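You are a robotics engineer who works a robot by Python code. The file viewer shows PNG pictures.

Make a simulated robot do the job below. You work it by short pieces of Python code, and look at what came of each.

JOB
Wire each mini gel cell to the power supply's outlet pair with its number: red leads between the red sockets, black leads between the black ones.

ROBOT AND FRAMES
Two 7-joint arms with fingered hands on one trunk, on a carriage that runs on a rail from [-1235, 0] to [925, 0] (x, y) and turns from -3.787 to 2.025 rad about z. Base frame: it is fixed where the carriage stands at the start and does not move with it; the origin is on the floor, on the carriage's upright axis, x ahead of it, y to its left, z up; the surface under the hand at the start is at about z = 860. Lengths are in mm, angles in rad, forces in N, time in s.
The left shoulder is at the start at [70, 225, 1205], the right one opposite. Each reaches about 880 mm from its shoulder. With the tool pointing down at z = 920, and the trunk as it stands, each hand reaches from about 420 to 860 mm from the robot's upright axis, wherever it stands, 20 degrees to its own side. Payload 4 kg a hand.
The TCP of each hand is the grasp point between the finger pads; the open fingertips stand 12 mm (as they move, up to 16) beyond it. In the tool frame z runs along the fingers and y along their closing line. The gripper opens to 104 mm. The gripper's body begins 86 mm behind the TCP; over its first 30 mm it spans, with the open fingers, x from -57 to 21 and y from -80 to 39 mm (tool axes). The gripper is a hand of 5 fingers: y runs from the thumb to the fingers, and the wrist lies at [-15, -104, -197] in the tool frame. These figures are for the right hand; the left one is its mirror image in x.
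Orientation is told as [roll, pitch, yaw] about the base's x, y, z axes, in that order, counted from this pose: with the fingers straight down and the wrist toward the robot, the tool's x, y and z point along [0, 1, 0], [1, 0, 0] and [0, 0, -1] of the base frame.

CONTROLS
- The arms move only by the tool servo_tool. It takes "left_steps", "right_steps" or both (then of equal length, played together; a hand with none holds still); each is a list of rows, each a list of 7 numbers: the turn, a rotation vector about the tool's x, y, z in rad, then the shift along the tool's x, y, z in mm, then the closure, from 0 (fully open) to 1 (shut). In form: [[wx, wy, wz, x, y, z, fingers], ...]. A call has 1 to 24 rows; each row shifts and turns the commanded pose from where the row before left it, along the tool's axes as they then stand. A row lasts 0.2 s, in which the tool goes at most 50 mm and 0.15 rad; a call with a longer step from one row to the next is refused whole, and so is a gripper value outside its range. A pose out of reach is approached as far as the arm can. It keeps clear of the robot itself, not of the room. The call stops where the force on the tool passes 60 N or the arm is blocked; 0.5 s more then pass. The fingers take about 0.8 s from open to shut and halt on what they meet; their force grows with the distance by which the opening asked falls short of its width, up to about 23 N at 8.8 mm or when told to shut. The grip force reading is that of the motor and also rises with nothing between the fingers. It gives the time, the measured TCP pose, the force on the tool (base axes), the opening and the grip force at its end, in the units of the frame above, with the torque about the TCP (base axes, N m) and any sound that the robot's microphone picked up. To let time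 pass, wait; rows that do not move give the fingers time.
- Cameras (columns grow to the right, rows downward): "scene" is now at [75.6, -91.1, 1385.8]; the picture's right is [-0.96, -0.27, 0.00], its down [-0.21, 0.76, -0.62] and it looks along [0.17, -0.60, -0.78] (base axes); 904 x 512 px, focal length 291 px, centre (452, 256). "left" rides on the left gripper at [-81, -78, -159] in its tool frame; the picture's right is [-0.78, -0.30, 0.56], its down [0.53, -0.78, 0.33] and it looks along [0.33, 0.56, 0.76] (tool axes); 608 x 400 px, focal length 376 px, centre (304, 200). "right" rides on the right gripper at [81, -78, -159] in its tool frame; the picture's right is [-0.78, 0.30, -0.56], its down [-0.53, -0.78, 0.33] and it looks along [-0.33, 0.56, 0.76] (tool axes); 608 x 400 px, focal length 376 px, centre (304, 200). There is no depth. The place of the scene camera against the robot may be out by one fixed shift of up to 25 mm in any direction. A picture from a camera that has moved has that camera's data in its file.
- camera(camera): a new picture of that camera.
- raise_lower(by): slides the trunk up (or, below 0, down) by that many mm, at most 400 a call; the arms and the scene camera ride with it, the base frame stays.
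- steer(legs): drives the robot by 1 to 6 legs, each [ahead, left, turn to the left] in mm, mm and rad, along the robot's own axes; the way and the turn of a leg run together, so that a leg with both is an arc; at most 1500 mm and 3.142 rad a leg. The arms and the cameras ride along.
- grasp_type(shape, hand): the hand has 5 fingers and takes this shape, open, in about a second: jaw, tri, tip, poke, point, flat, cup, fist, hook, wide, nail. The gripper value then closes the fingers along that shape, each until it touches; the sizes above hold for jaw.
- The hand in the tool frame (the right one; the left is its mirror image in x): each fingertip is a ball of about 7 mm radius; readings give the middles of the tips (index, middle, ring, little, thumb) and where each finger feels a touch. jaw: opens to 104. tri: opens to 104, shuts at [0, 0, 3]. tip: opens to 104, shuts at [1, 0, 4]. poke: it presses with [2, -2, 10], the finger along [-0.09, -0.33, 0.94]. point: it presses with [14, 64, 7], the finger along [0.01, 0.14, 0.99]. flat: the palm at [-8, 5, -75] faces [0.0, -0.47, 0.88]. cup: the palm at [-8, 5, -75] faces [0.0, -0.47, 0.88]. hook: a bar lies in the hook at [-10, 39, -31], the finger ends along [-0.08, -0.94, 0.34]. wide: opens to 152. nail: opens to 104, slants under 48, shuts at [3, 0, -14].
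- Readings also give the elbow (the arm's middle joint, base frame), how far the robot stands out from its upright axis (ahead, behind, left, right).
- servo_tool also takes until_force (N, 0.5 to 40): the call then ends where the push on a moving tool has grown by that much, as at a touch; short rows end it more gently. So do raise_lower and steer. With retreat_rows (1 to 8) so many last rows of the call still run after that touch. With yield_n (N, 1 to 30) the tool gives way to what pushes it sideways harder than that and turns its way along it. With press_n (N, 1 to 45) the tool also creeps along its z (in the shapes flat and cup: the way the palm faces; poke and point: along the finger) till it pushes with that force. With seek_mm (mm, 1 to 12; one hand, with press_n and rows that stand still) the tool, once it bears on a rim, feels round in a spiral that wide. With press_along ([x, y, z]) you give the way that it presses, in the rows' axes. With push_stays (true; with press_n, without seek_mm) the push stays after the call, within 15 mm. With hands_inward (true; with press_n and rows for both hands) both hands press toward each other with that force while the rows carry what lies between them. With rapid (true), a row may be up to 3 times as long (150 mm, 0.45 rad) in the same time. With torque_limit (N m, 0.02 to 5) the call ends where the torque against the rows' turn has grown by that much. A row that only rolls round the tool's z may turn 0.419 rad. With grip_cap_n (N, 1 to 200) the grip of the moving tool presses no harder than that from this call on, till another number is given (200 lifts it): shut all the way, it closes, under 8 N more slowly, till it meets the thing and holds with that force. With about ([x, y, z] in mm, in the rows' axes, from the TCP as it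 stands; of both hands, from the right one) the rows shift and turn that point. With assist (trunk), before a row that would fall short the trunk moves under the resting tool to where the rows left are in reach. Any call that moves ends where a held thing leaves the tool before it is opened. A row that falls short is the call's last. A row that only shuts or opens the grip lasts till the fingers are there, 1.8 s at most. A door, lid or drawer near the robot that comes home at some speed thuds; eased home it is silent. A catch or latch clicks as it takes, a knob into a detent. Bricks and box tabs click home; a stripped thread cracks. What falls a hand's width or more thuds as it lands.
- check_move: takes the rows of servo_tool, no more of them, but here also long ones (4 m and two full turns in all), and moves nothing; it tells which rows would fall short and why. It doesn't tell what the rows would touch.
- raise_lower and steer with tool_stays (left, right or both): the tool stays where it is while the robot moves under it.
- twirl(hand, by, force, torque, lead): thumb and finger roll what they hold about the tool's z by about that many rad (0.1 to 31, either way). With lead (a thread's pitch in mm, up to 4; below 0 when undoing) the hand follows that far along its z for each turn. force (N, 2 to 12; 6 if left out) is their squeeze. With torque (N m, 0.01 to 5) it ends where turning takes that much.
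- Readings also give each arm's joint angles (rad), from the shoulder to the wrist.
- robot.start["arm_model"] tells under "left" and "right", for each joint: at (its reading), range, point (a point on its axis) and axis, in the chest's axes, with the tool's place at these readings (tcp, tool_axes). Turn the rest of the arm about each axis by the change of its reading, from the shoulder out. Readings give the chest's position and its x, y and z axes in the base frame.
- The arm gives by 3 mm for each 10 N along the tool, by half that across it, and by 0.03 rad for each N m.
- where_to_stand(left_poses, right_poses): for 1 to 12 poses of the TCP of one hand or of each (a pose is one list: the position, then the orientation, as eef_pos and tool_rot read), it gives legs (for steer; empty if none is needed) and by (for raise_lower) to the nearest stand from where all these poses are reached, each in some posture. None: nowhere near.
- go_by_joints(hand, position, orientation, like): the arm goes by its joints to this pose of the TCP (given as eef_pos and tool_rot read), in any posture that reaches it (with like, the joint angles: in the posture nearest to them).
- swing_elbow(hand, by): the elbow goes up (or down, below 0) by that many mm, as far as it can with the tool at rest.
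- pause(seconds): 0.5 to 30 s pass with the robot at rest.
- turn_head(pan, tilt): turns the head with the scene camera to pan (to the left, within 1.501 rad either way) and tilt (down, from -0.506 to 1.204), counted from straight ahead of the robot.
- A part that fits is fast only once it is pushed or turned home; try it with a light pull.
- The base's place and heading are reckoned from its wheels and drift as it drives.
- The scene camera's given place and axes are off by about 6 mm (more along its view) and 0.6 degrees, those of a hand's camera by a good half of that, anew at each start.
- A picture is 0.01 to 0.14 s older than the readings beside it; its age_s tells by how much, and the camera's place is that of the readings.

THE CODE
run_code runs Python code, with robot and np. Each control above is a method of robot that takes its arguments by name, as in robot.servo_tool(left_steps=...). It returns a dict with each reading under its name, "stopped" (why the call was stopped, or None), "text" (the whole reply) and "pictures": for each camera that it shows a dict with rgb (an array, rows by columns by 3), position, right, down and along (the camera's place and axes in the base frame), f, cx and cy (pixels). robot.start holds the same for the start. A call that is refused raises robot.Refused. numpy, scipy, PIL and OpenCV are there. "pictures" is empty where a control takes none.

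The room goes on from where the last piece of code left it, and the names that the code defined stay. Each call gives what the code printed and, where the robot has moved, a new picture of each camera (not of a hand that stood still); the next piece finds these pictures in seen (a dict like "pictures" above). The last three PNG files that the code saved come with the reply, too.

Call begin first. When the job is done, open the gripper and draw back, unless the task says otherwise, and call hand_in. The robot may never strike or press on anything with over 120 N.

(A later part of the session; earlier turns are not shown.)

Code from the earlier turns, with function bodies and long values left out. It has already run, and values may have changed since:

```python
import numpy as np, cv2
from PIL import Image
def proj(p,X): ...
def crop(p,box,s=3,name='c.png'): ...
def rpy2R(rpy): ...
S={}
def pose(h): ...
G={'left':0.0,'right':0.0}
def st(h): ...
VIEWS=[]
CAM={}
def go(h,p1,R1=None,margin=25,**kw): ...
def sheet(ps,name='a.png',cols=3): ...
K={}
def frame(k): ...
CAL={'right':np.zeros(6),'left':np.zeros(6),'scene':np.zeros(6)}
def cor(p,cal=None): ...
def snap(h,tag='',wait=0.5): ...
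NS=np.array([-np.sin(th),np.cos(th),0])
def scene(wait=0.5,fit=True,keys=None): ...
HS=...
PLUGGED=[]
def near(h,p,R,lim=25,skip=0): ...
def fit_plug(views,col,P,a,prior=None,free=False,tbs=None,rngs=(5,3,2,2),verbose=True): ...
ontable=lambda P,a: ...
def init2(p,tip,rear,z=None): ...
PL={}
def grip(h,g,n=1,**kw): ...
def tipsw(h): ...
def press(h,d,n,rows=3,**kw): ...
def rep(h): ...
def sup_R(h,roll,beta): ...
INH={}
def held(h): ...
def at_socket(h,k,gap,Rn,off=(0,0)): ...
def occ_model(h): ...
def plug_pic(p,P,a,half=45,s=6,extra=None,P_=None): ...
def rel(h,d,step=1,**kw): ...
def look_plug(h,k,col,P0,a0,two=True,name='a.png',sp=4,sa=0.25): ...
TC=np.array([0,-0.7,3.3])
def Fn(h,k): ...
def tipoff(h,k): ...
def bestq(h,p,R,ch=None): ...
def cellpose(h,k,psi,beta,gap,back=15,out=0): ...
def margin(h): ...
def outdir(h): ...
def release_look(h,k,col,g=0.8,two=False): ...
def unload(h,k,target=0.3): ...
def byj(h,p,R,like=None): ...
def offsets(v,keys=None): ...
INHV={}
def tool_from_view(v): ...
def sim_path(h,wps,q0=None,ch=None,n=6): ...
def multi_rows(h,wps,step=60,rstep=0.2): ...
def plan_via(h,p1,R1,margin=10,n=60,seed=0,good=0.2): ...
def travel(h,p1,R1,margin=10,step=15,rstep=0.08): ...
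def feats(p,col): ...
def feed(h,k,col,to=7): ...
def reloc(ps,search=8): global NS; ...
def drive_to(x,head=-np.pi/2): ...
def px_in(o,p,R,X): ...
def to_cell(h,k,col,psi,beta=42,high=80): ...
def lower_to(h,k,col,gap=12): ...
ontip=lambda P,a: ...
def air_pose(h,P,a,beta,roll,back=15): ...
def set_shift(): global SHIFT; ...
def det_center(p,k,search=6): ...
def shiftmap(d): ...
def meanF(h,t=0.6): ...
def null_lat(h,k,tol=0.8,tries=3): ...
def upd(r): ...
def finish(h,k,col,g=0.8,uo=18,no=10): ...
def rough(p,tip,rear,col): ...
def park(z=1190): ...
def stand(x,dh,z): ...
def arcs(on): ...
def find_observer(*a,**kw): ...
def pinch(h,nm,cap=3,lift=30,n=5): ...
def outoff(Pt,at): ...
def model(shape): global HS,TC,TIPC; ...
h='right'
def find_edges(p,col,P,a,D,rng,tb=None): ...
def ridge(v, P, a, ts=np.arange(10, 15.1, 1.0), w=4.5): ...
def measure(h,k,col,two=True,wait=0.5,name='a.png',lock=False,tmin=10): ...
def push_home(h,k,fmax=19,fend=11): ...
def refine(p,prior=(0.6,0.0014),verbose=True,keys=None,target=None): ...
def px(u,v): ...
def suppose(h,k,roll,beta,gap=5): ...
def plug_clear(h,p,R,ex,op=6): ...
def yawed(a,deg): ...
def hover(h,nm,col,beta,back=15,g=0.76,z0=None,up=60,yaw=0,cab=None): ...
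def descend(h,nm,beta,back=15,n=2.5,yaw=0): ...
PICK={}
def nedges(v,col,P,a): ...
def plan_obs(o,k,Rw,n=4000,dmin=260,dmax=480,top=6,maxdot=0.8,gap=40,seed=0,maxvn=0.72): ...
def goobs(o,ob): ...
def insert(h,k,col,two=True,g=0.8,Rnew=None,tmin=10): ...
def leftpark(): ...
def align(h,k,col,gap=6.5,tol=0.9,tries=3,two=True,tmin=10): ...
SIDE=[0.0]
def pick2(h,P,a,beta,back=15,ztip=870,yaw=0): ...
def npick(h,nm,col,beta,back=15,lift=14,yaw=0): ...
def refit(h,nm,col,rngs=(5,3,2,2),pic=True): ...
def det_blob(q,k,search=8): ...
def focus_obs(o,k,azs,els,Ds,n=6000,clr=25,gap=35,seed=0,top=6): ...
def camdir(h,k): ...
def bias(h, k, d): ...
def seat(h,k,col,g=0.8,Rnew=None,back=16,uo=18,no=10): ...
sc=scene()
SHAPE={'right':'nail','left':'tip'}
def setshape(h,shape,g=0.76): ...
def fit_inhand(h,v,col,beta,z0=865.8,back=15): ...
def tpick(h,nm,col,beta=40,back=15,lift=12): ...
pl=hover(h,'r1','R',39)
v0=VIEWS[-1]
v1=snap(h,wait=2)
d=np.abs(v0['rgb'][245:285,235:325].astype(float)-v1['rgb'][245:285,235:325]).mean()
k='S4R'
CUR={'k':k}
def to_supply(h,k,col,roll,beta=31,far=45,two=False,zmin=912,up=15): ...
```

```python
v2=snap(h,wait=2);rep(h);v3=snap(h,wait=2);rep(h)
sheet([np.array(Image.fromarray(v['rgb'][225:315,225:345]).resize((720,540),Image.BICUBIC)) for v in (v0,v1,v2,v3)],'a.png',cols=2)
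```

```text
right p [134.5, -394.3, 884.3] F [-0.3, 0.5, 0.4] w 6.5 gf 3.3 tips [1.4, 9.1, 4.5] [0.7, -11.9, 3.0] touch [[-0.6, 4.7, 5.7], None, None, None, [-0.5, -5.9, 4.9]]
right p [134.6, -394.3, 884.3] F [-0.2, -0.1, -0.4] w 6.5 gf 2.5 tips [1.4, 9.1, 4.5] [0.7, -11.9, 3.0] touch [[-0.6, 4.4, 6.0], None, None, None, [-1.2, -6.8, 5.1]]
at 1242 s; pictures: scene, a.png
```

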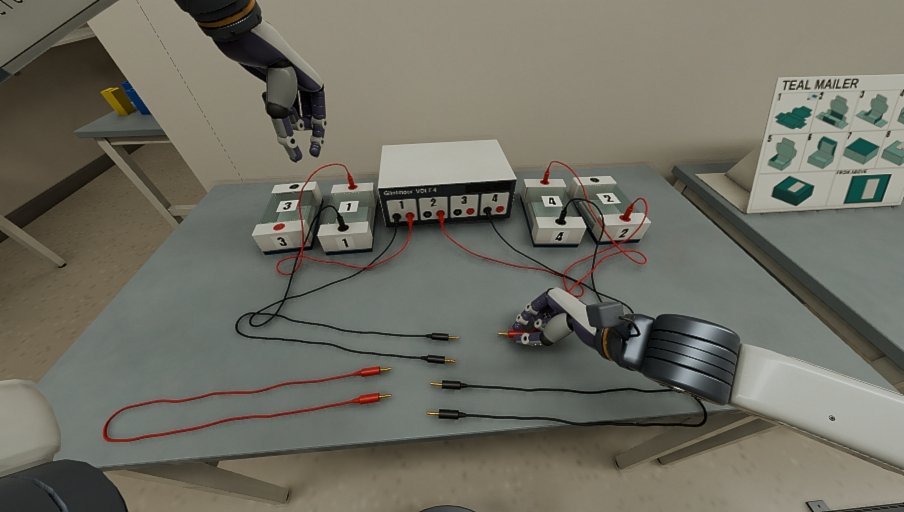

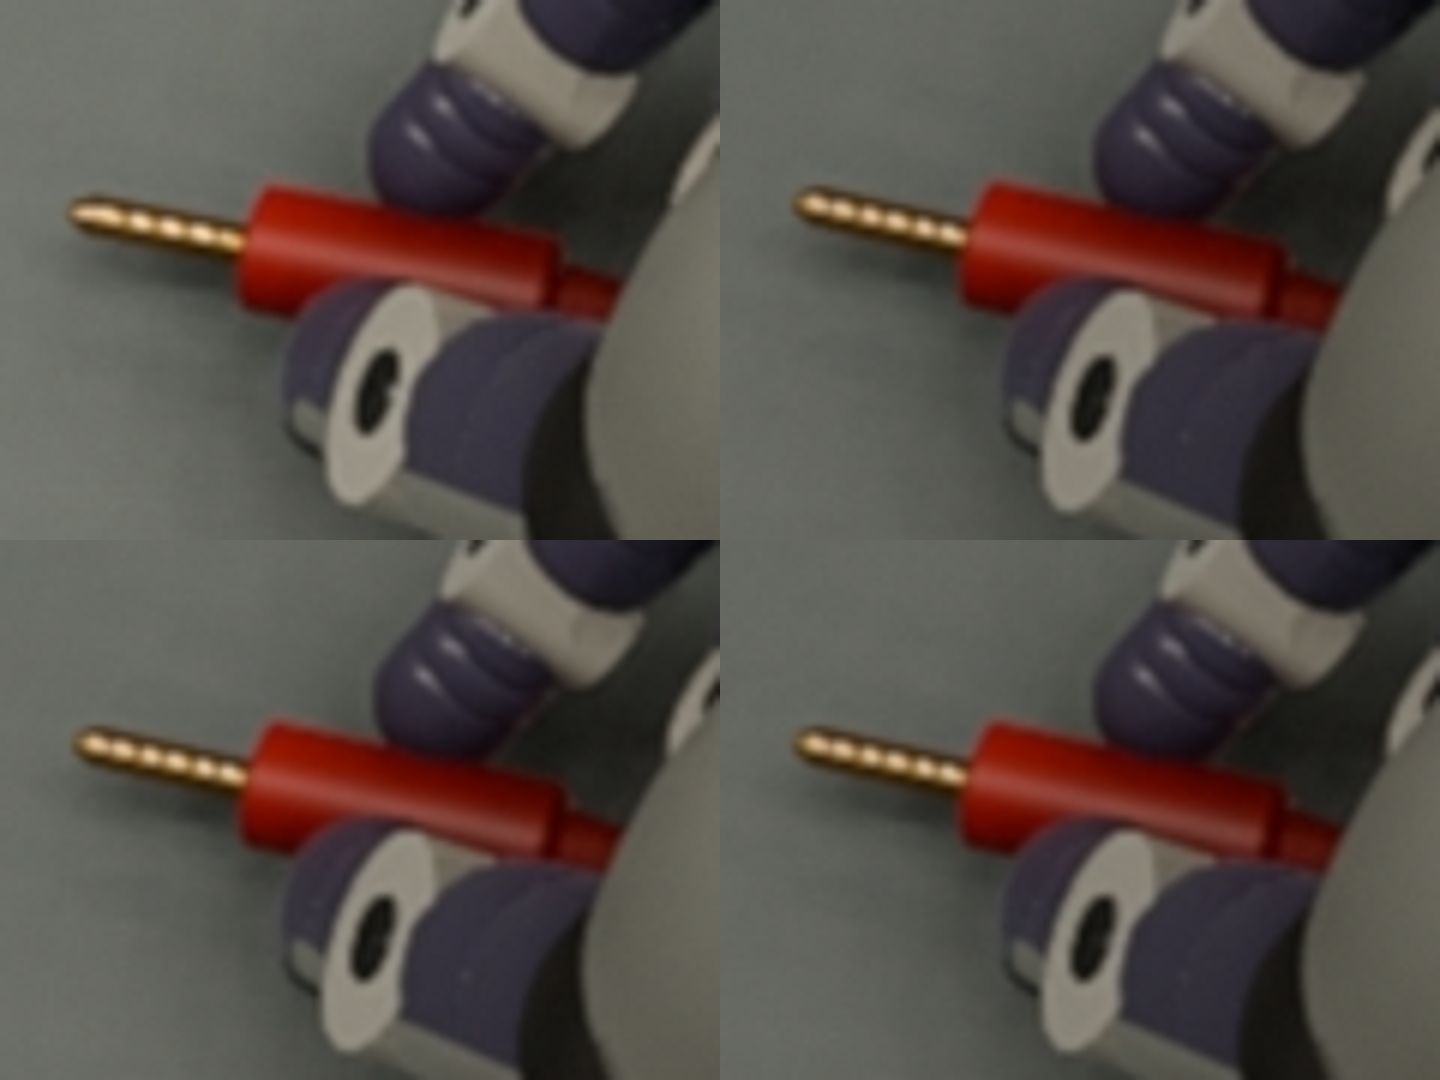

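```python
print(to_supply(h,k,'R',11,beta=39,zmin=900,up=10))
```

```text
STOP stopped in row 3 (right hand): the held thing left the tool; the commanded pose is now the measured one
path score 0.26 via [(array([  67.75, -540.36,  956.18]), array([ 0.93,  0.36, -2.01]))]
right p [104.1, -624.4, 914.7] F [-0.6, -0.2, -0.3] w 0.0 gf 5.9 tips [2.1, 3.6, 3.9] [-1.5, -5.9, 3.2] touch None
numpy/_core/fromnumeric.py:3860: RuntimeWarning: Mean of empty slice.
  return _methods._mean(a, axis=axis, dtype=dtype,
numpy/_core/_methods.py:144: RuntimeWarning: invalid value encountered in scalar divide
  ret = ret.dtype.type(ret / rcount)
plug [ 106.61 -642.77  908.81] [ 0.04 -1.    0.01] edges 0 / 45 med nan px 
in hand [ 9.75 -1.64 17.35] [ 0.77 -0.03  0.64] | tip off [0.72 9.42] gap 44.6 tilt deg [-0.03  0.33]
{'c4': (9, 13), 'plugS4B': (18, 7)}
plug [ 105.8  -673.96  899.56] [ 0.03 -1.   -0.01] edges 0 / 45 med nan px 
in hand [ 9.75 -1.64 17.35] [ 0.77 -0.03  0.64] | tip off [-1.23 -0.03] gap 13.5 tilt deg [-0.12 -0.33]
right [102.7, -655.9, 906.4] [0.681, 0.197, -3.14] F [0.2, 0.0, 0.2] w 0.0 gf 6.0 q [1.442, 0.052, -1.576, 1.306, -2.447, 1.59, -0.37] elb [-63.2, -302.0, 1083.7]
margin (np.float64(0.42), 5, np.float64(1.59))
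True
at 1254 s; pictures: scene, right, b.png, a.png
```

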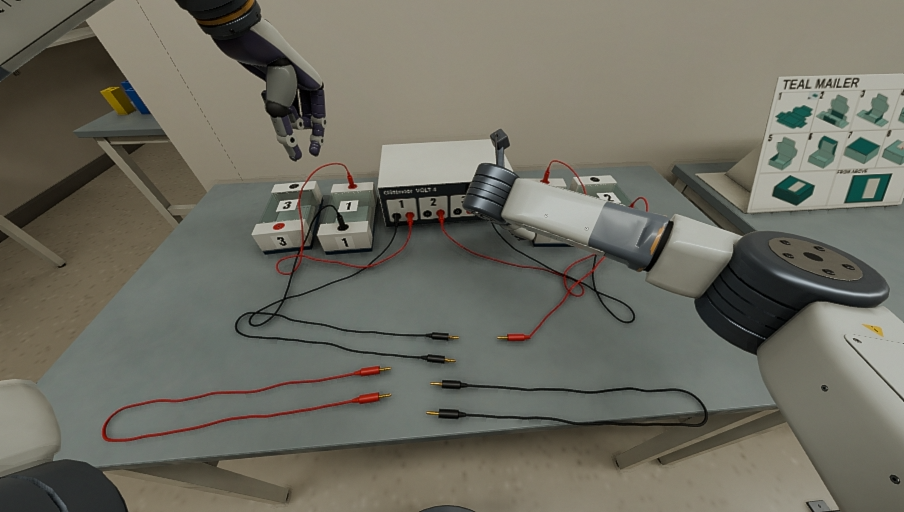

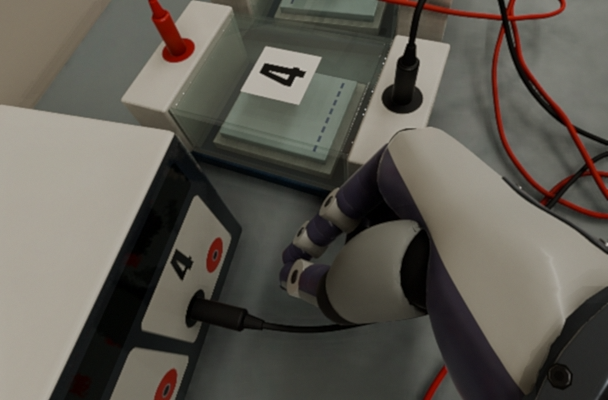

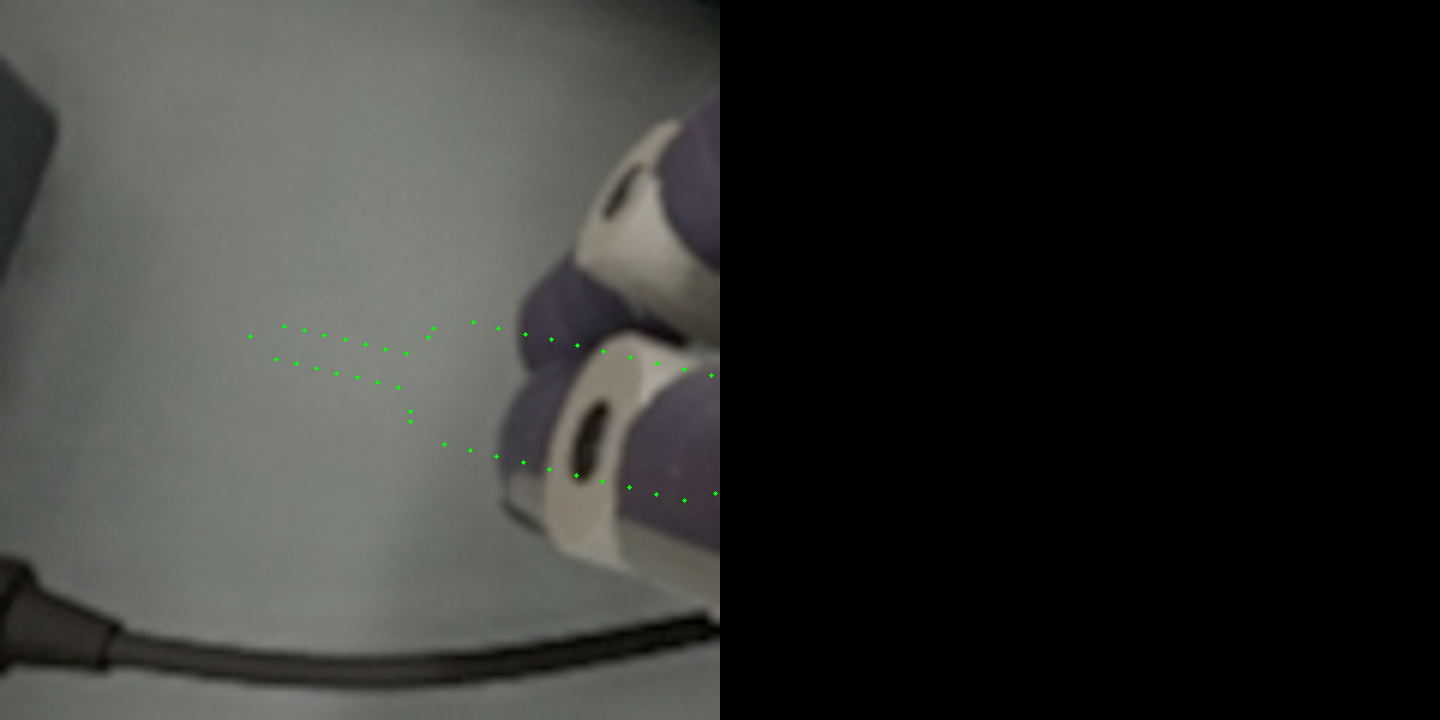

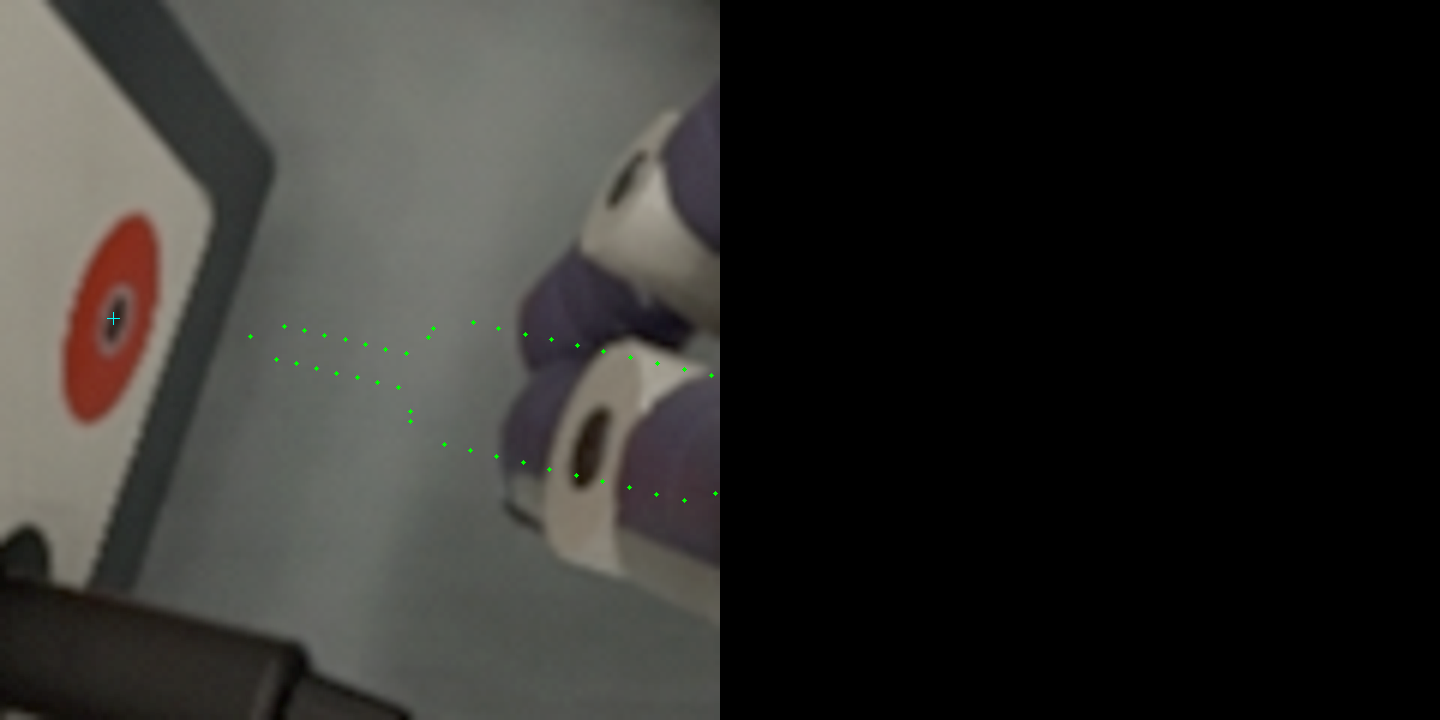

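```python
rel(h,NS*30+[0,0,60],step=15)
r=travel(h,[130,-470,990],rpy2R([0.5,0,-1.65]),margin=20,step=30,rstep=0.12)
setshape(h,'nail')
def nb_clear(h,p,R,k,op=0):
    X=HS[:23].copy();X[0,1]+=op;X[2,1]+=op*.8;X[3,1]+=op*.6;X[1,1]-=op;X[7,1]-=op*.9;X[8,1]-=op*.6
    X=np.vstack([X,(X[1]+X[7])/2,(X[1]+3*X[7])/4,(X[0]+X[2])/2,(X[2]+X[3])/2]);X[:,0]*=(1 if h=='right' else -1);W=p+X[:,:3]@R.T;out={}
    ts=np.r_[np.linspace(0,27.2,12),np.linspace(27.3,38,8)];rs=np.r_[np.full(12,5.6),np.linspace(3.6,2.1,8)]
    for q in PLUGGED:
        if q[0]!='S' or q==k:continue
        t=(W-K[q])@NS;rr=np.linalg.norm(W-K[q]-t[:,None]*NS,axis=1)
        d=np.hypot(t[:,None]-ts,np.clip(rr[:,None]-rs,0,None)).min(1)-X[:,3]
        if d.min()<15:out[q]=(float(round(d.min(),1)),int(d.argmin()))
    return out
b=np.radians(29);at=np.array([np.cos(b),0,np.sin(b)]);Pt=TC+at*23+np.array([-np.sin(b),0,np.cos(b)])*2.3;Pt[1]=-2;INH[h]=(Pt,at)
for roll in (10,14,18,22):
    c=at_socket(h,k,-8,sup_R(h,roll,29));print(roll,nb_clear(h,*c,k),nb_clear(h,*c,k,3),{q:v for q,v in near(h,*c,lim=16).items() if 'plug' not in q},round(bestq(h,*c)[0],2))
sc=scene();PL['r1']=fit_plug([sc],'R',*init2(sc,(497,337),(525,338)),ontable,rngs=(4,2.5,2,1.5))
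pl=hover(h,'r1','R',29,back=23)
```

```text
path score 0.36 via []
10 {'S4B': (-1.7, 7)} {'S4B': (-2.2, 24)} {'c4': (6, 4)} 0.32
14 {'S4B': (0.2, 24)} {'S4B': (-0.1, 24)} {'c4': (4, 4)} 0.35
18 {'S4B': (2.0, 24)} {'S4B': (1.9, 24)} {'c4': (3, 4)} 0.38
22 {'S4B': (3.8, 24)} {'S4B': (3.6, 23)} {'c4': (1, 5)} 0.41
scene fit 13 0.08 [-0.62 -1.47 -0.8 ]
plug [ 151.16 -395.18  865.79] [ 1.   -0.06 -0.  ] edges 43 / 43 med 0.15 px 
clear {'table': (3, 7)} {}
path score 0.26 via []
(no landmarks in right view)
plug [ 151.35 -392.77  865.79] [ 1.   -0.06 -0.  ] edges 36 / 43 med 0.08 px 
margin (np.float64(0.22), 4, np.float64(0.857))
at 1267 s; pictures: scene, right, h.png
```

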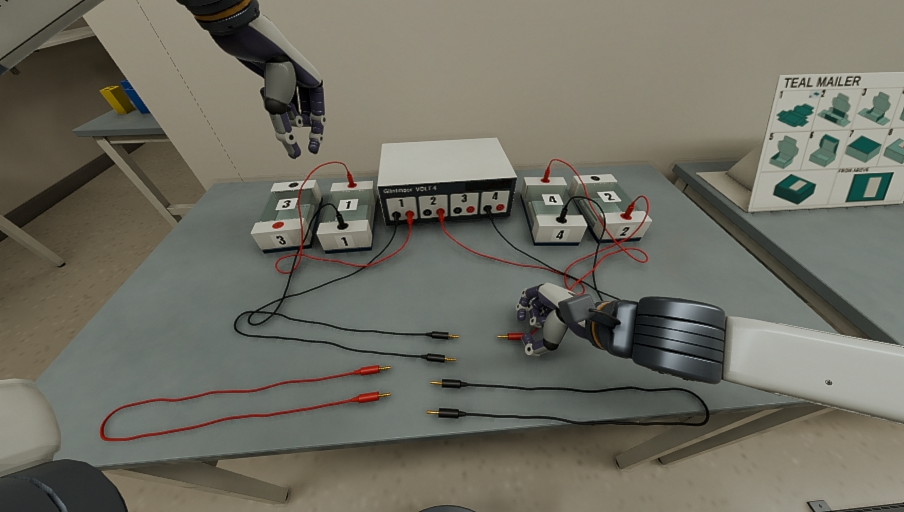

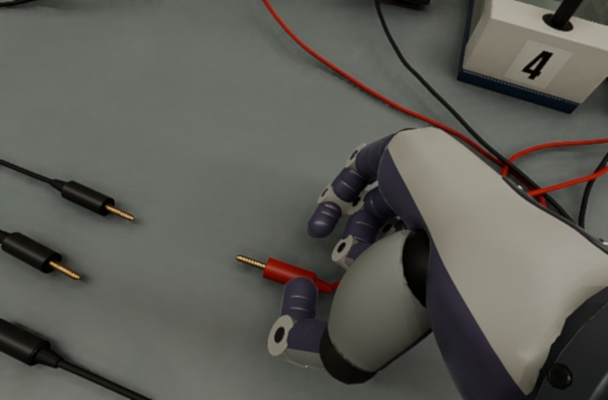

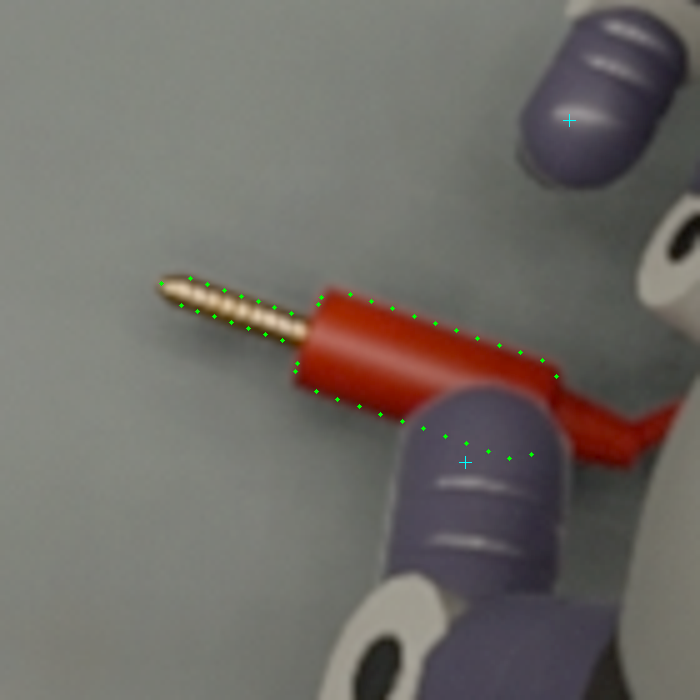

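```python
def npick(h,nm,col,beta,back=15,lift=14,yaw=0):
    descend(h,nm,beta,back=back,n=3,yaw=yaw);tz=[float(round(t[2],1)) for t in tipsw(h)];print('tips z',tz)
    if np.mean(tz)>PL[nm][0][2]+4.6:
        print('TOO HIGH');rel(h,[0,0,15],step=6);return False
    G[h]=1.0
    press(h,[0,0,-1],3,rows=5,grip_cap_n=5);rep(h)
    v=refine(snap(h,wait=0.5),verbose=False);v['occ']=occ_model(h)
    P,a=fit_inhand(h,v,col,beta,PL[nm][0][2],back)
    pv,Rv=tool_from_view(v);INHV[h]=(Rv.T@(P-pv),Rv.T@a);p,R=pose(h);INH[h]=(R.T@(P-p),R.T@a)
    s=1 if h=='right' else -1
    print('in hand',*INHV[h],'out',round(outoff(*INHV[h]),1),'back',round((INHV[h][0]-np.mean(np.array(S[h+'_fingertips'])[[0,4]],0))@INHV[h][1],1));PICK[h]=INHV[h]
    im=[plug_pic(v,P,a,half=60,s=5)]
    rel(h,[0,0,8],step=4);grip(h,1.0,3,grip_cap_n=9);rel(h,[0,0,lift-8],step=6)
    v=cor(snap(h));rep(h);pv,Rv=tool_from_view(v)
    im.append(plug_pic(v,pv+Rv@INHV[h][0],Rv@INHV[h][1],half=60,s=5));sheet(im,'p.png',cols=2)
    t=S.get(h+'_touch');ok=bool(t and t[0] and t[4] and S[h+'_gripper_width']>3)
    if ok:PL.pop(nm)
    return ok
def holding(h):
    t=S.get(h+'_touch');return bool(t and t[0] and t[4] and S[h+'_gripper_width']>2.5)
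print(npick(h,'r1','R',29,back=22.5))
```

```text
right p [132.8, -391.9, 854.0] F [0.6, 0.0, 3.5] w 24.5 gf 0.1 tips [1.7, 20.3, -13.0] [2.5, -20.2, -14.5] touch [[-1.9, 15.8, -7.0], None, None, None, [-2.5, -22.4, -7.3]]
want [ 133.74 -391.89  856.46]
tips z [866.3, 867.8]
right p [132.8, -392.0, 853.8] F [0.4, 0.3, 2.7] w 5.5 gf 4.5 tips [4.0, 7.7, -14.2] [3.1, -13.1, -15.3] touch [[3.2, 3.3, -13.1], None, None, None, [1.6, -8.6, -13.8]]
(no landmarks in right view)
edges 33
in hand [21.31 -2.85  0.8 ] [ 0.87 -0.07  0.48] out 4.2 back 23.0
right p [133.5, -392.0, 866.9] F [0.5, 0.2, 0.4] w 5.1 gf 4.0 tips [3.6, 8.2, -13.0] [3.3, -13.3, -14.8] touch [[3.1, 2.9, -12.1], None, None, None, [1.8, -8.4, -13.2]]
True
at 1276 s; pictures: scene, right, p.png
```

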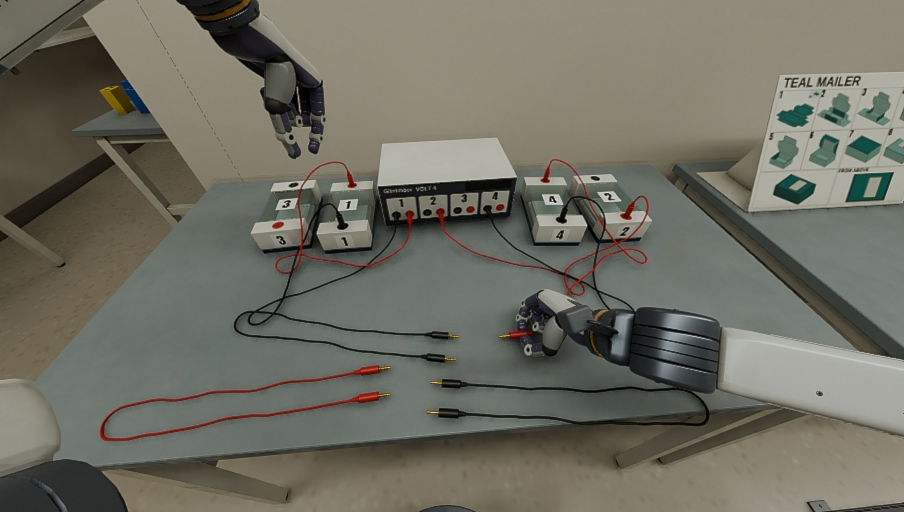

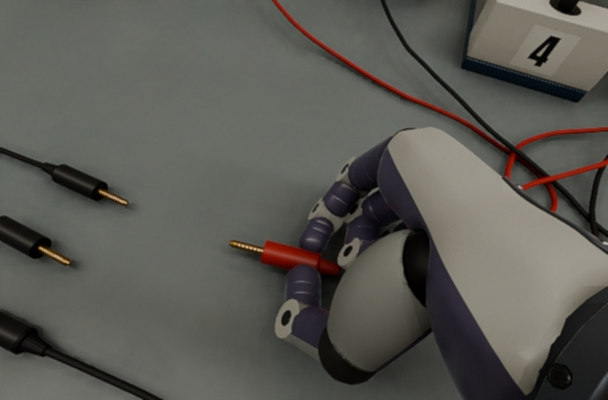

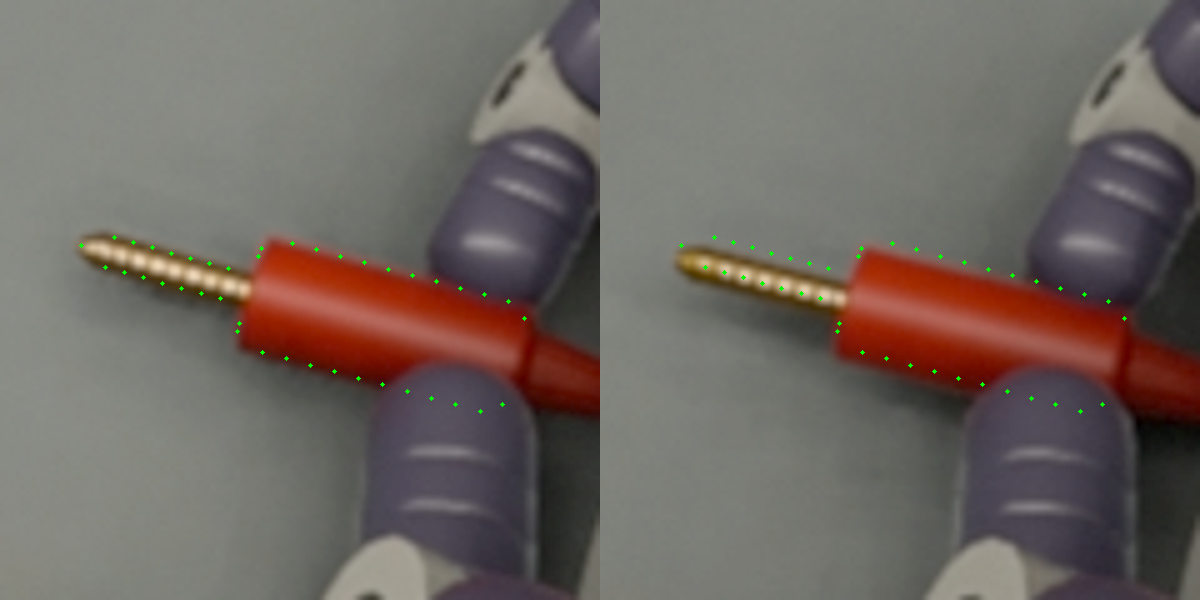

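```python
def outoff(Pt,at,h='right'):
    v=np.array([0,0,1.]);v=v-at*(v@at);v[1]=0;v/=np.linalg.norm(v);return (Pt-TC*[1 if at[0]>0 else -1,1,1])@v
def normdepth(h,Pt,at,out=1.8):
    c=CAM[h][0]+CAM[h][1]@CAL[h][:3];r=Pt-c;r/=np.linalg.norm(r)
    g=outoff(Pt+r,at)-outoff(Pt,at);return Pt+r*(out-outoff(Pt,at))/g,at
OUT={'right':1.8,'left':1.8}
def measure(h,k,col,two=True,wait=0.5,name='a.png',lock=False,tmin=10):
    o='left' if h=='right' else 'right'
    vs=[refine(snap(h,wait=wait),verbose=False)]
    vs[0]['occ']=occ_model(h)
    pv,Rv=tool_from_view(vs[0])
    Pt,at=INHV[h];sp,sa=np.array([0.8,0.7,0.8]),np.array([0.01,0.03,0.01])*(0.5 if lock else 1)
    P0,a0=pv+Rv@Pt,Rv@at
    prior=lambda P,a:np.r_[Rv.T@(P-P0)/sp,Rv.T@(a-a0)/sa]
    P,a=fit_plug(vs,col,P0,a0,prior,tbs=[np.r_[1.5,3,np.arange(4.5,26,2.5)]],rngs=(5,3,2,2))
    if nedges(vs[0],col,P,a)<15:print('PLUG NOT SEEN WELL')
    INHV[h]=normdepth(h,Rv.T@(P-pv),Rv.T@a,OUT[h]);P=pv+Rv@INHV[h][0]
    if two:
        v=refine(snap(o,wait=0),verbose=False);vs.append(v)
        ts=np.arange(tmin,15.1,1.0);sh,nn,sd,con=ridge(v,P,a,ts);ray=P+a*13-vs[0]['position'];ray/=np.linalg.norm(ray)
        gain=(proj(v,P+a*13+ray)-proj(v,P+a*13))@nn;d=sh/gain
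        print('  observer: shift px',round(sh,2),'sd',round(sd,2),'contrast',round(con),'gain',round(gain,2),'-> depth',round(d,2))
        if sd<0.6 and con>50 and abs(d)<7:P=P+ray*d
        else:print('  observer NOT used')
    p,R=pose(h);INH[h]=(R.T@(P-p),R.T@a)
    e1,e2,n=frame(k);tip=P+a*18-K[k]
    print('in hand',*INHV[h],'| tip off',np.array([tip@e1,tip@e2]),'gap',round(tip@n,1),'tilt deg',np.degrees([a@e1,a@e2]))
    sheet([plug_pic(v,P+a*12,a,half=hf,s=s,extra=[K[k]],P_=P) for v,hf,s in zip(vs,(60,40),(6,9))],name,cols=len(vs))
    return P,a
def to_supply(h,k,col,roll,beta=31,far=45,two=False,zmin=912,up=15):
    p1,R1=at_socket(h,k,far,sup_R(h,roll,beta));p1=p1+[0,0,up]
    p,R=pose(h)
    if p[2]<zmin:rel(h,[0,0,zmin+3-p[2]],step=8)
    if not holding(h):print('LOST');return False
    r=travel(h,p1,R1,margin=10,step=12,rstep=0.06);rep(h)
    if r is None or not holding(h):return False
    measure(h,k,col,two=False,name='b.png')
    p1,R1=at_socket(h,k,12,pose(h)[1]);print(near(h,p1,R1,skip=2));r=go(h,p1,R1,margin=0,step=6)
    if r is None or r['stopped']:return False
    measure(h,k,col,two=two,lock=True);st(h);print('margin',margin(h));return True
INHV[h]=normdepth(h,*INHV[h]);INH[h]=INHV[h];print(INHV[h])
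print(to_supply(h,k,'R',17,beta=29,up=20))
c=at_socket(h,k,-8,pose(h)[1]);print(nb_clear(h,*c,k),near(h,*c,lim=16))
```

```text
(array([22.15, -3.96, -1.47]), array([ 0.87, -0.07,  0.48]))
path score 0.29 via []
right p [106.9, -625.2, 906.2] F [0.2, 0.6, 0.1] w 4.8 gf 4.1 tips [3.6, 8.2, -13.0] [2.2, -13.6, -15.1] touch [[2.6, 4.4, -12.9], None, None, None, [1.8, -7.3, -12.7]]
plug [ 106.79 -643.82  919.51] [ 0.06 -1.   -0.01] edges 38 / 45 med 0.34 px 
in hand [21.6  -5.07 -1.33] [ 0.86 -0.09  0.49] | tip off [ 1.31 19.86] gap 43.6 tilt deg [ 1.35 -0.65]
{'c4': (1, 4), 'plugS4B': (8, 7)}
plug [ 107.4  -673.86  898.73] [ 0.04 -1.   -0.01] edges 38 / 45 med 0.33 px 
in hand [21.52 -5.34 -1.3 ] [ 0.86 -0.1   0.5 ] | tip off [ 0.51 -0.65] gap 13.6 tilt deg [ 0.24 -0.3 ]
right [106.6, -654.9, 886.3] [0.486, 0.3, 3.078] F [0.2, 0.3, -0.8] w 4.8 gf 4.1 q [1.422, 0.002, -1.492, 1.138, -2.288, 1.599, -0.518] elb [-42.7, -310.1, 1077.6]
margin (np.float64(0.4), 2, np.float64(1.599))
True
{'S4B': (0.3, 7)} {'c4': (2, 4), 'plugS4B': (-1, 7)}
at 1287 s; pictures: scene, right, b.png, a.png
```

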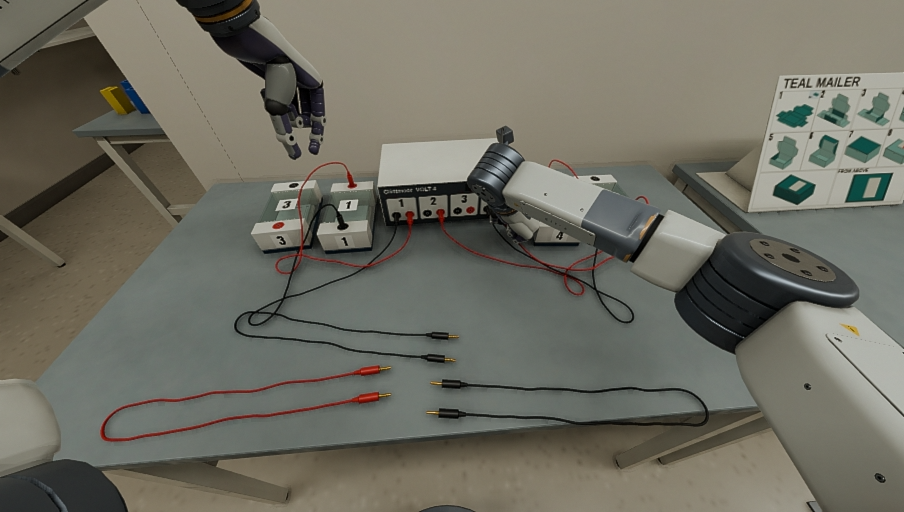

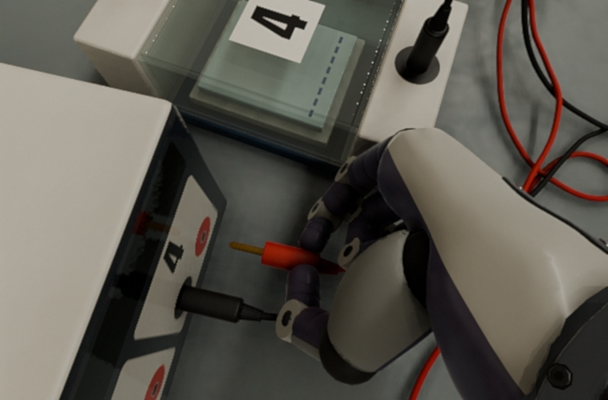

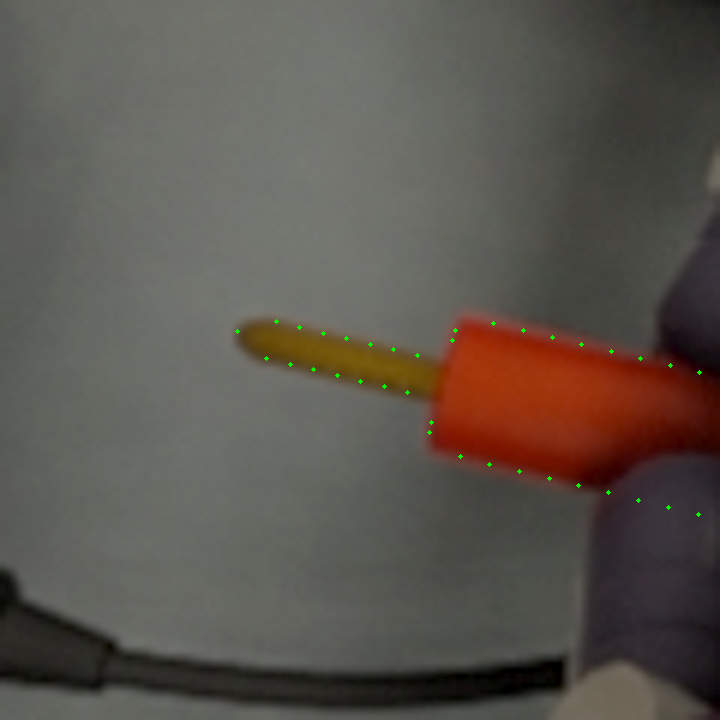

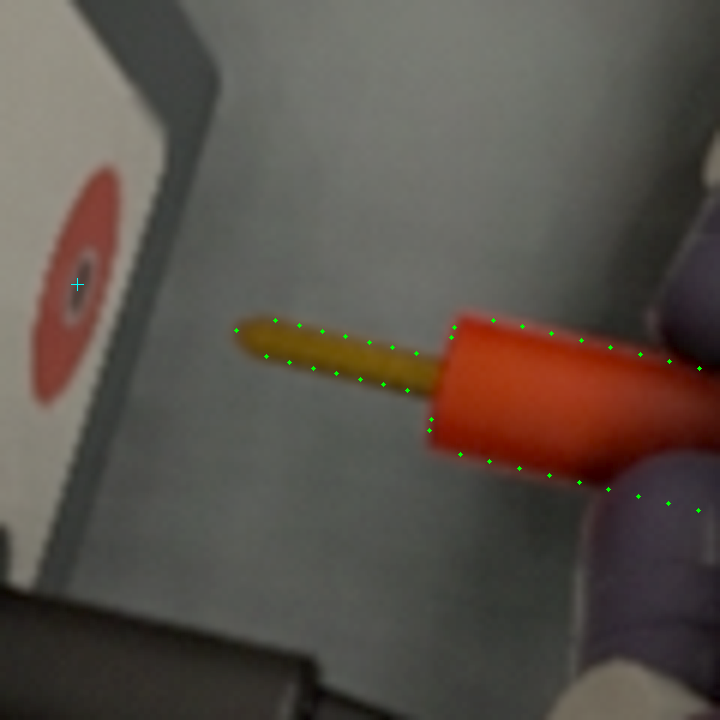

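```python
ok=align(h,k,'R',two=False);print(ok);rep(h)
if ok:print(feed(h,k,'R'));rep(h);print(nb_clear(h,*pose(h),k))
```

```text
plug [ 108.33 -681.71  899.66] [ 0.04 -1.   -0.01] edges 38 / 45 med 0.29 px 
in hand [21.53 -5.47 -1.25] [ 0.86 -0.1   0.5 ] | tip off [1.2  0.04] gap 5.6 tilt deg [ 0.5  -0.37]
plug [ 106.87 -682.8   899.15] [ 0.04 -1.   -0.01] edges 38 / 45 med 0.32 px 
in hand [21.55 -5.47 -1.2 ] [ 0.86 -0.1   0.5 ] | tip off [-0.38 -0.77] gap 4.6 tilt deg [ 0.37 -0.4 ]
True
right p [106.9, -663.7, 885.9] F [0.0, -0.5, 0.5] w 4.8 gf 3.9 tips [3.6, 8.2, -13.0] [2.2, -13.6, -15.1] touch [[2.7, 3.0, -11.7], None, None, None, [1.6, -7.5, -13.4]]
  by pose: tip off [-0.23  2.23] depth 5.2 Fn 3.1
(no landmarks in right view, last correction kept)
plug [ 107.39 -691.07  901.46] [ 0.04 -0.99 -0.13] edges 32 / 45 med 0.28 px 
shoulder gap 14.3 tilt deg [ 0.05 -7.19]
right p [107.4, -676.7, 888.0] F [0.6, 2.3, 0.9] w 4.9 gf 8.9 tips [3.6, 8.2, -13.0] [2.2, -13.6, -15.1] touch [[1.9, 2.7, -11.6], None, None, None, [4.0, -8.1, -11.8]]
  by pose: tip off [-0.62 -1.28] depth 6.6 Fn 2.3
14.323458504040197
right p [107.4, -676.7, 888.0] F [0.6, 2.3, 0.9] w 4.9 gf 8.9 tips [3.6, 8.2, -13.0] [2.2, -13.6, -15.1] touch [[1.9, 2.7, -11.6], None, None, None, [4.0, -8.1, -11.8]]
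{'S4B': (1.0, 24)}
at 1295 s; pictures: scene, right, a.png, b.png
```

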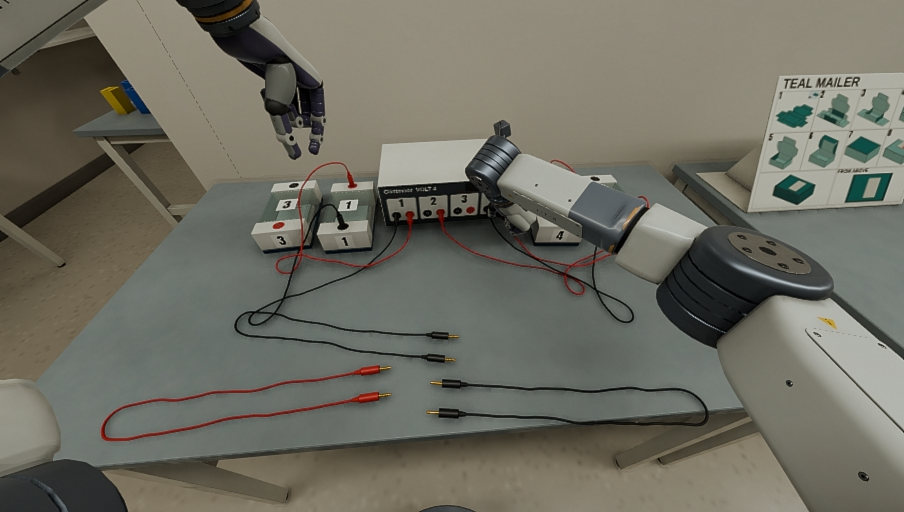

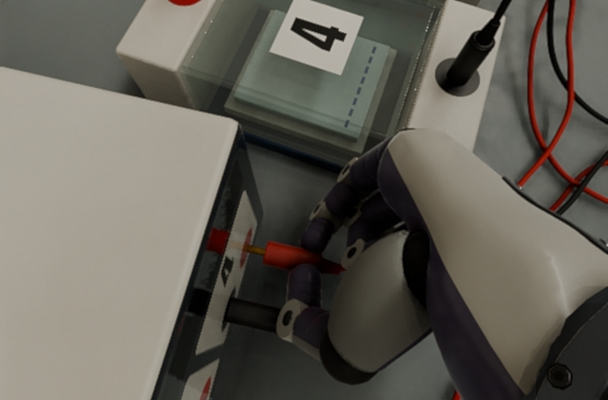

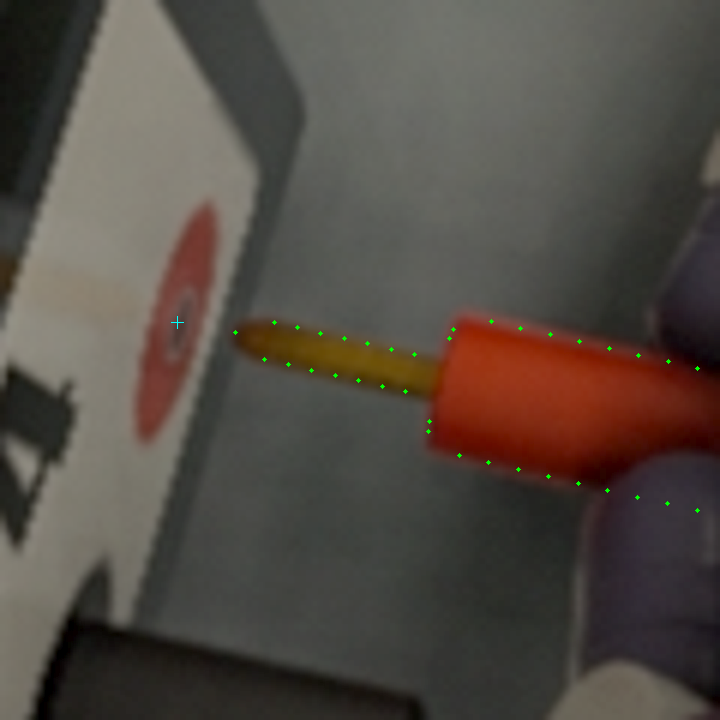

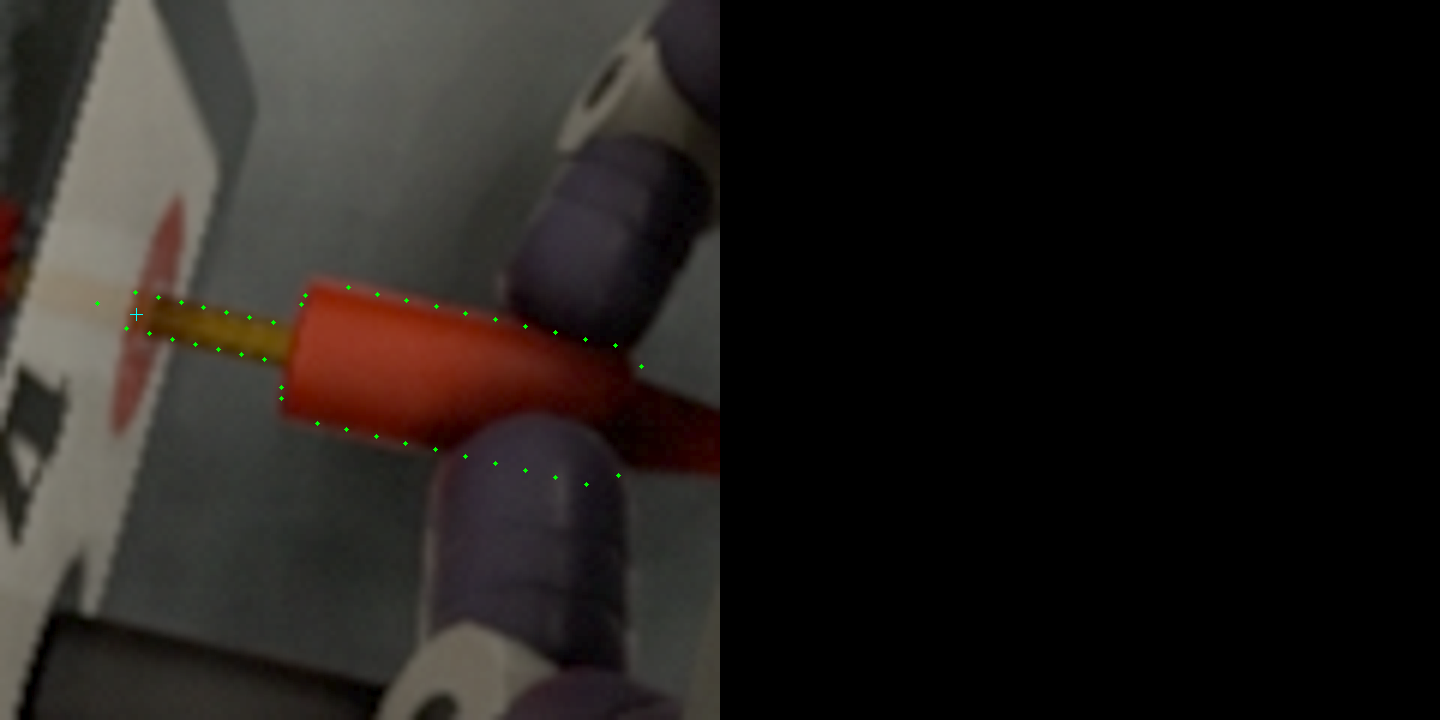

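```python
def release_sup(h,k,col,g=0.84):
    n=NS;upd(robot.pause(seconds=0.5));f=Fn(h,k);P,a=held(h);d=(P-K[k])@n
    if f>1.5:rel(h,n*(f-0.5)*0.25,step=1)
    grip(h,g);rep(h);CUR['in']=True
    u=-outdir(h);rel(h,u*12+n*4,step=4);rep(h)
    rel(h,u*14+[0,0,8]+n*8,step=7)
    a=-n+np.array([0,0,0.04]);a/=np.linalg.norm(a)
    P,a=look_plug(h,k,col,K[k]-a*(d-0.5),a,two=False,name='b.png',sa=0.04);CUR['P']=(P,a)
    return (P-K[k])@n
rel(h,-NS*2,step=0.7,until_force=3);rep(h)
print(release_sup(h,k,'R'))
```

```text
right p [106.5, -678.9, 888.6] F [1.4, 2.9, 0.0] w 4.8 gf 9.1 tips [3.6, 8.2, -13.0] [2.2, -13.6, -15.1] touch [[1.6, 3.1, -10.3], None, None, None, [5.3, -8.1, -11.0]]
right p [107.7, -679.3, 887.3] F [-1.4, 0.5, 1.1] w 17.6 gf 0.0 tips [2.4, 13.7, -12.9] [2.2, -19.3, -14.8] touch [None, None, None, None, [-0.5, -32.1, -10.4]]
right p [104.9, -675.2, 898.2] F [-0.3, 0.1, 0.1] w 17.5 gf 0.0 tips [2.3, 17.1, -13.2] [3.1, -16.2, -15.4] touch None
(no landmarks in right view, last correction kept)
plug [ 107.92 -697.81  899.92] [ 0.03 -1.   -0.03] edges 30 / 45 med 0.36 px 
shoulder gap 7.6 tilt deg [-0.08 -1.69]
7.572076059252133
at 1302 s; pictures: scene, right, b.png
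```

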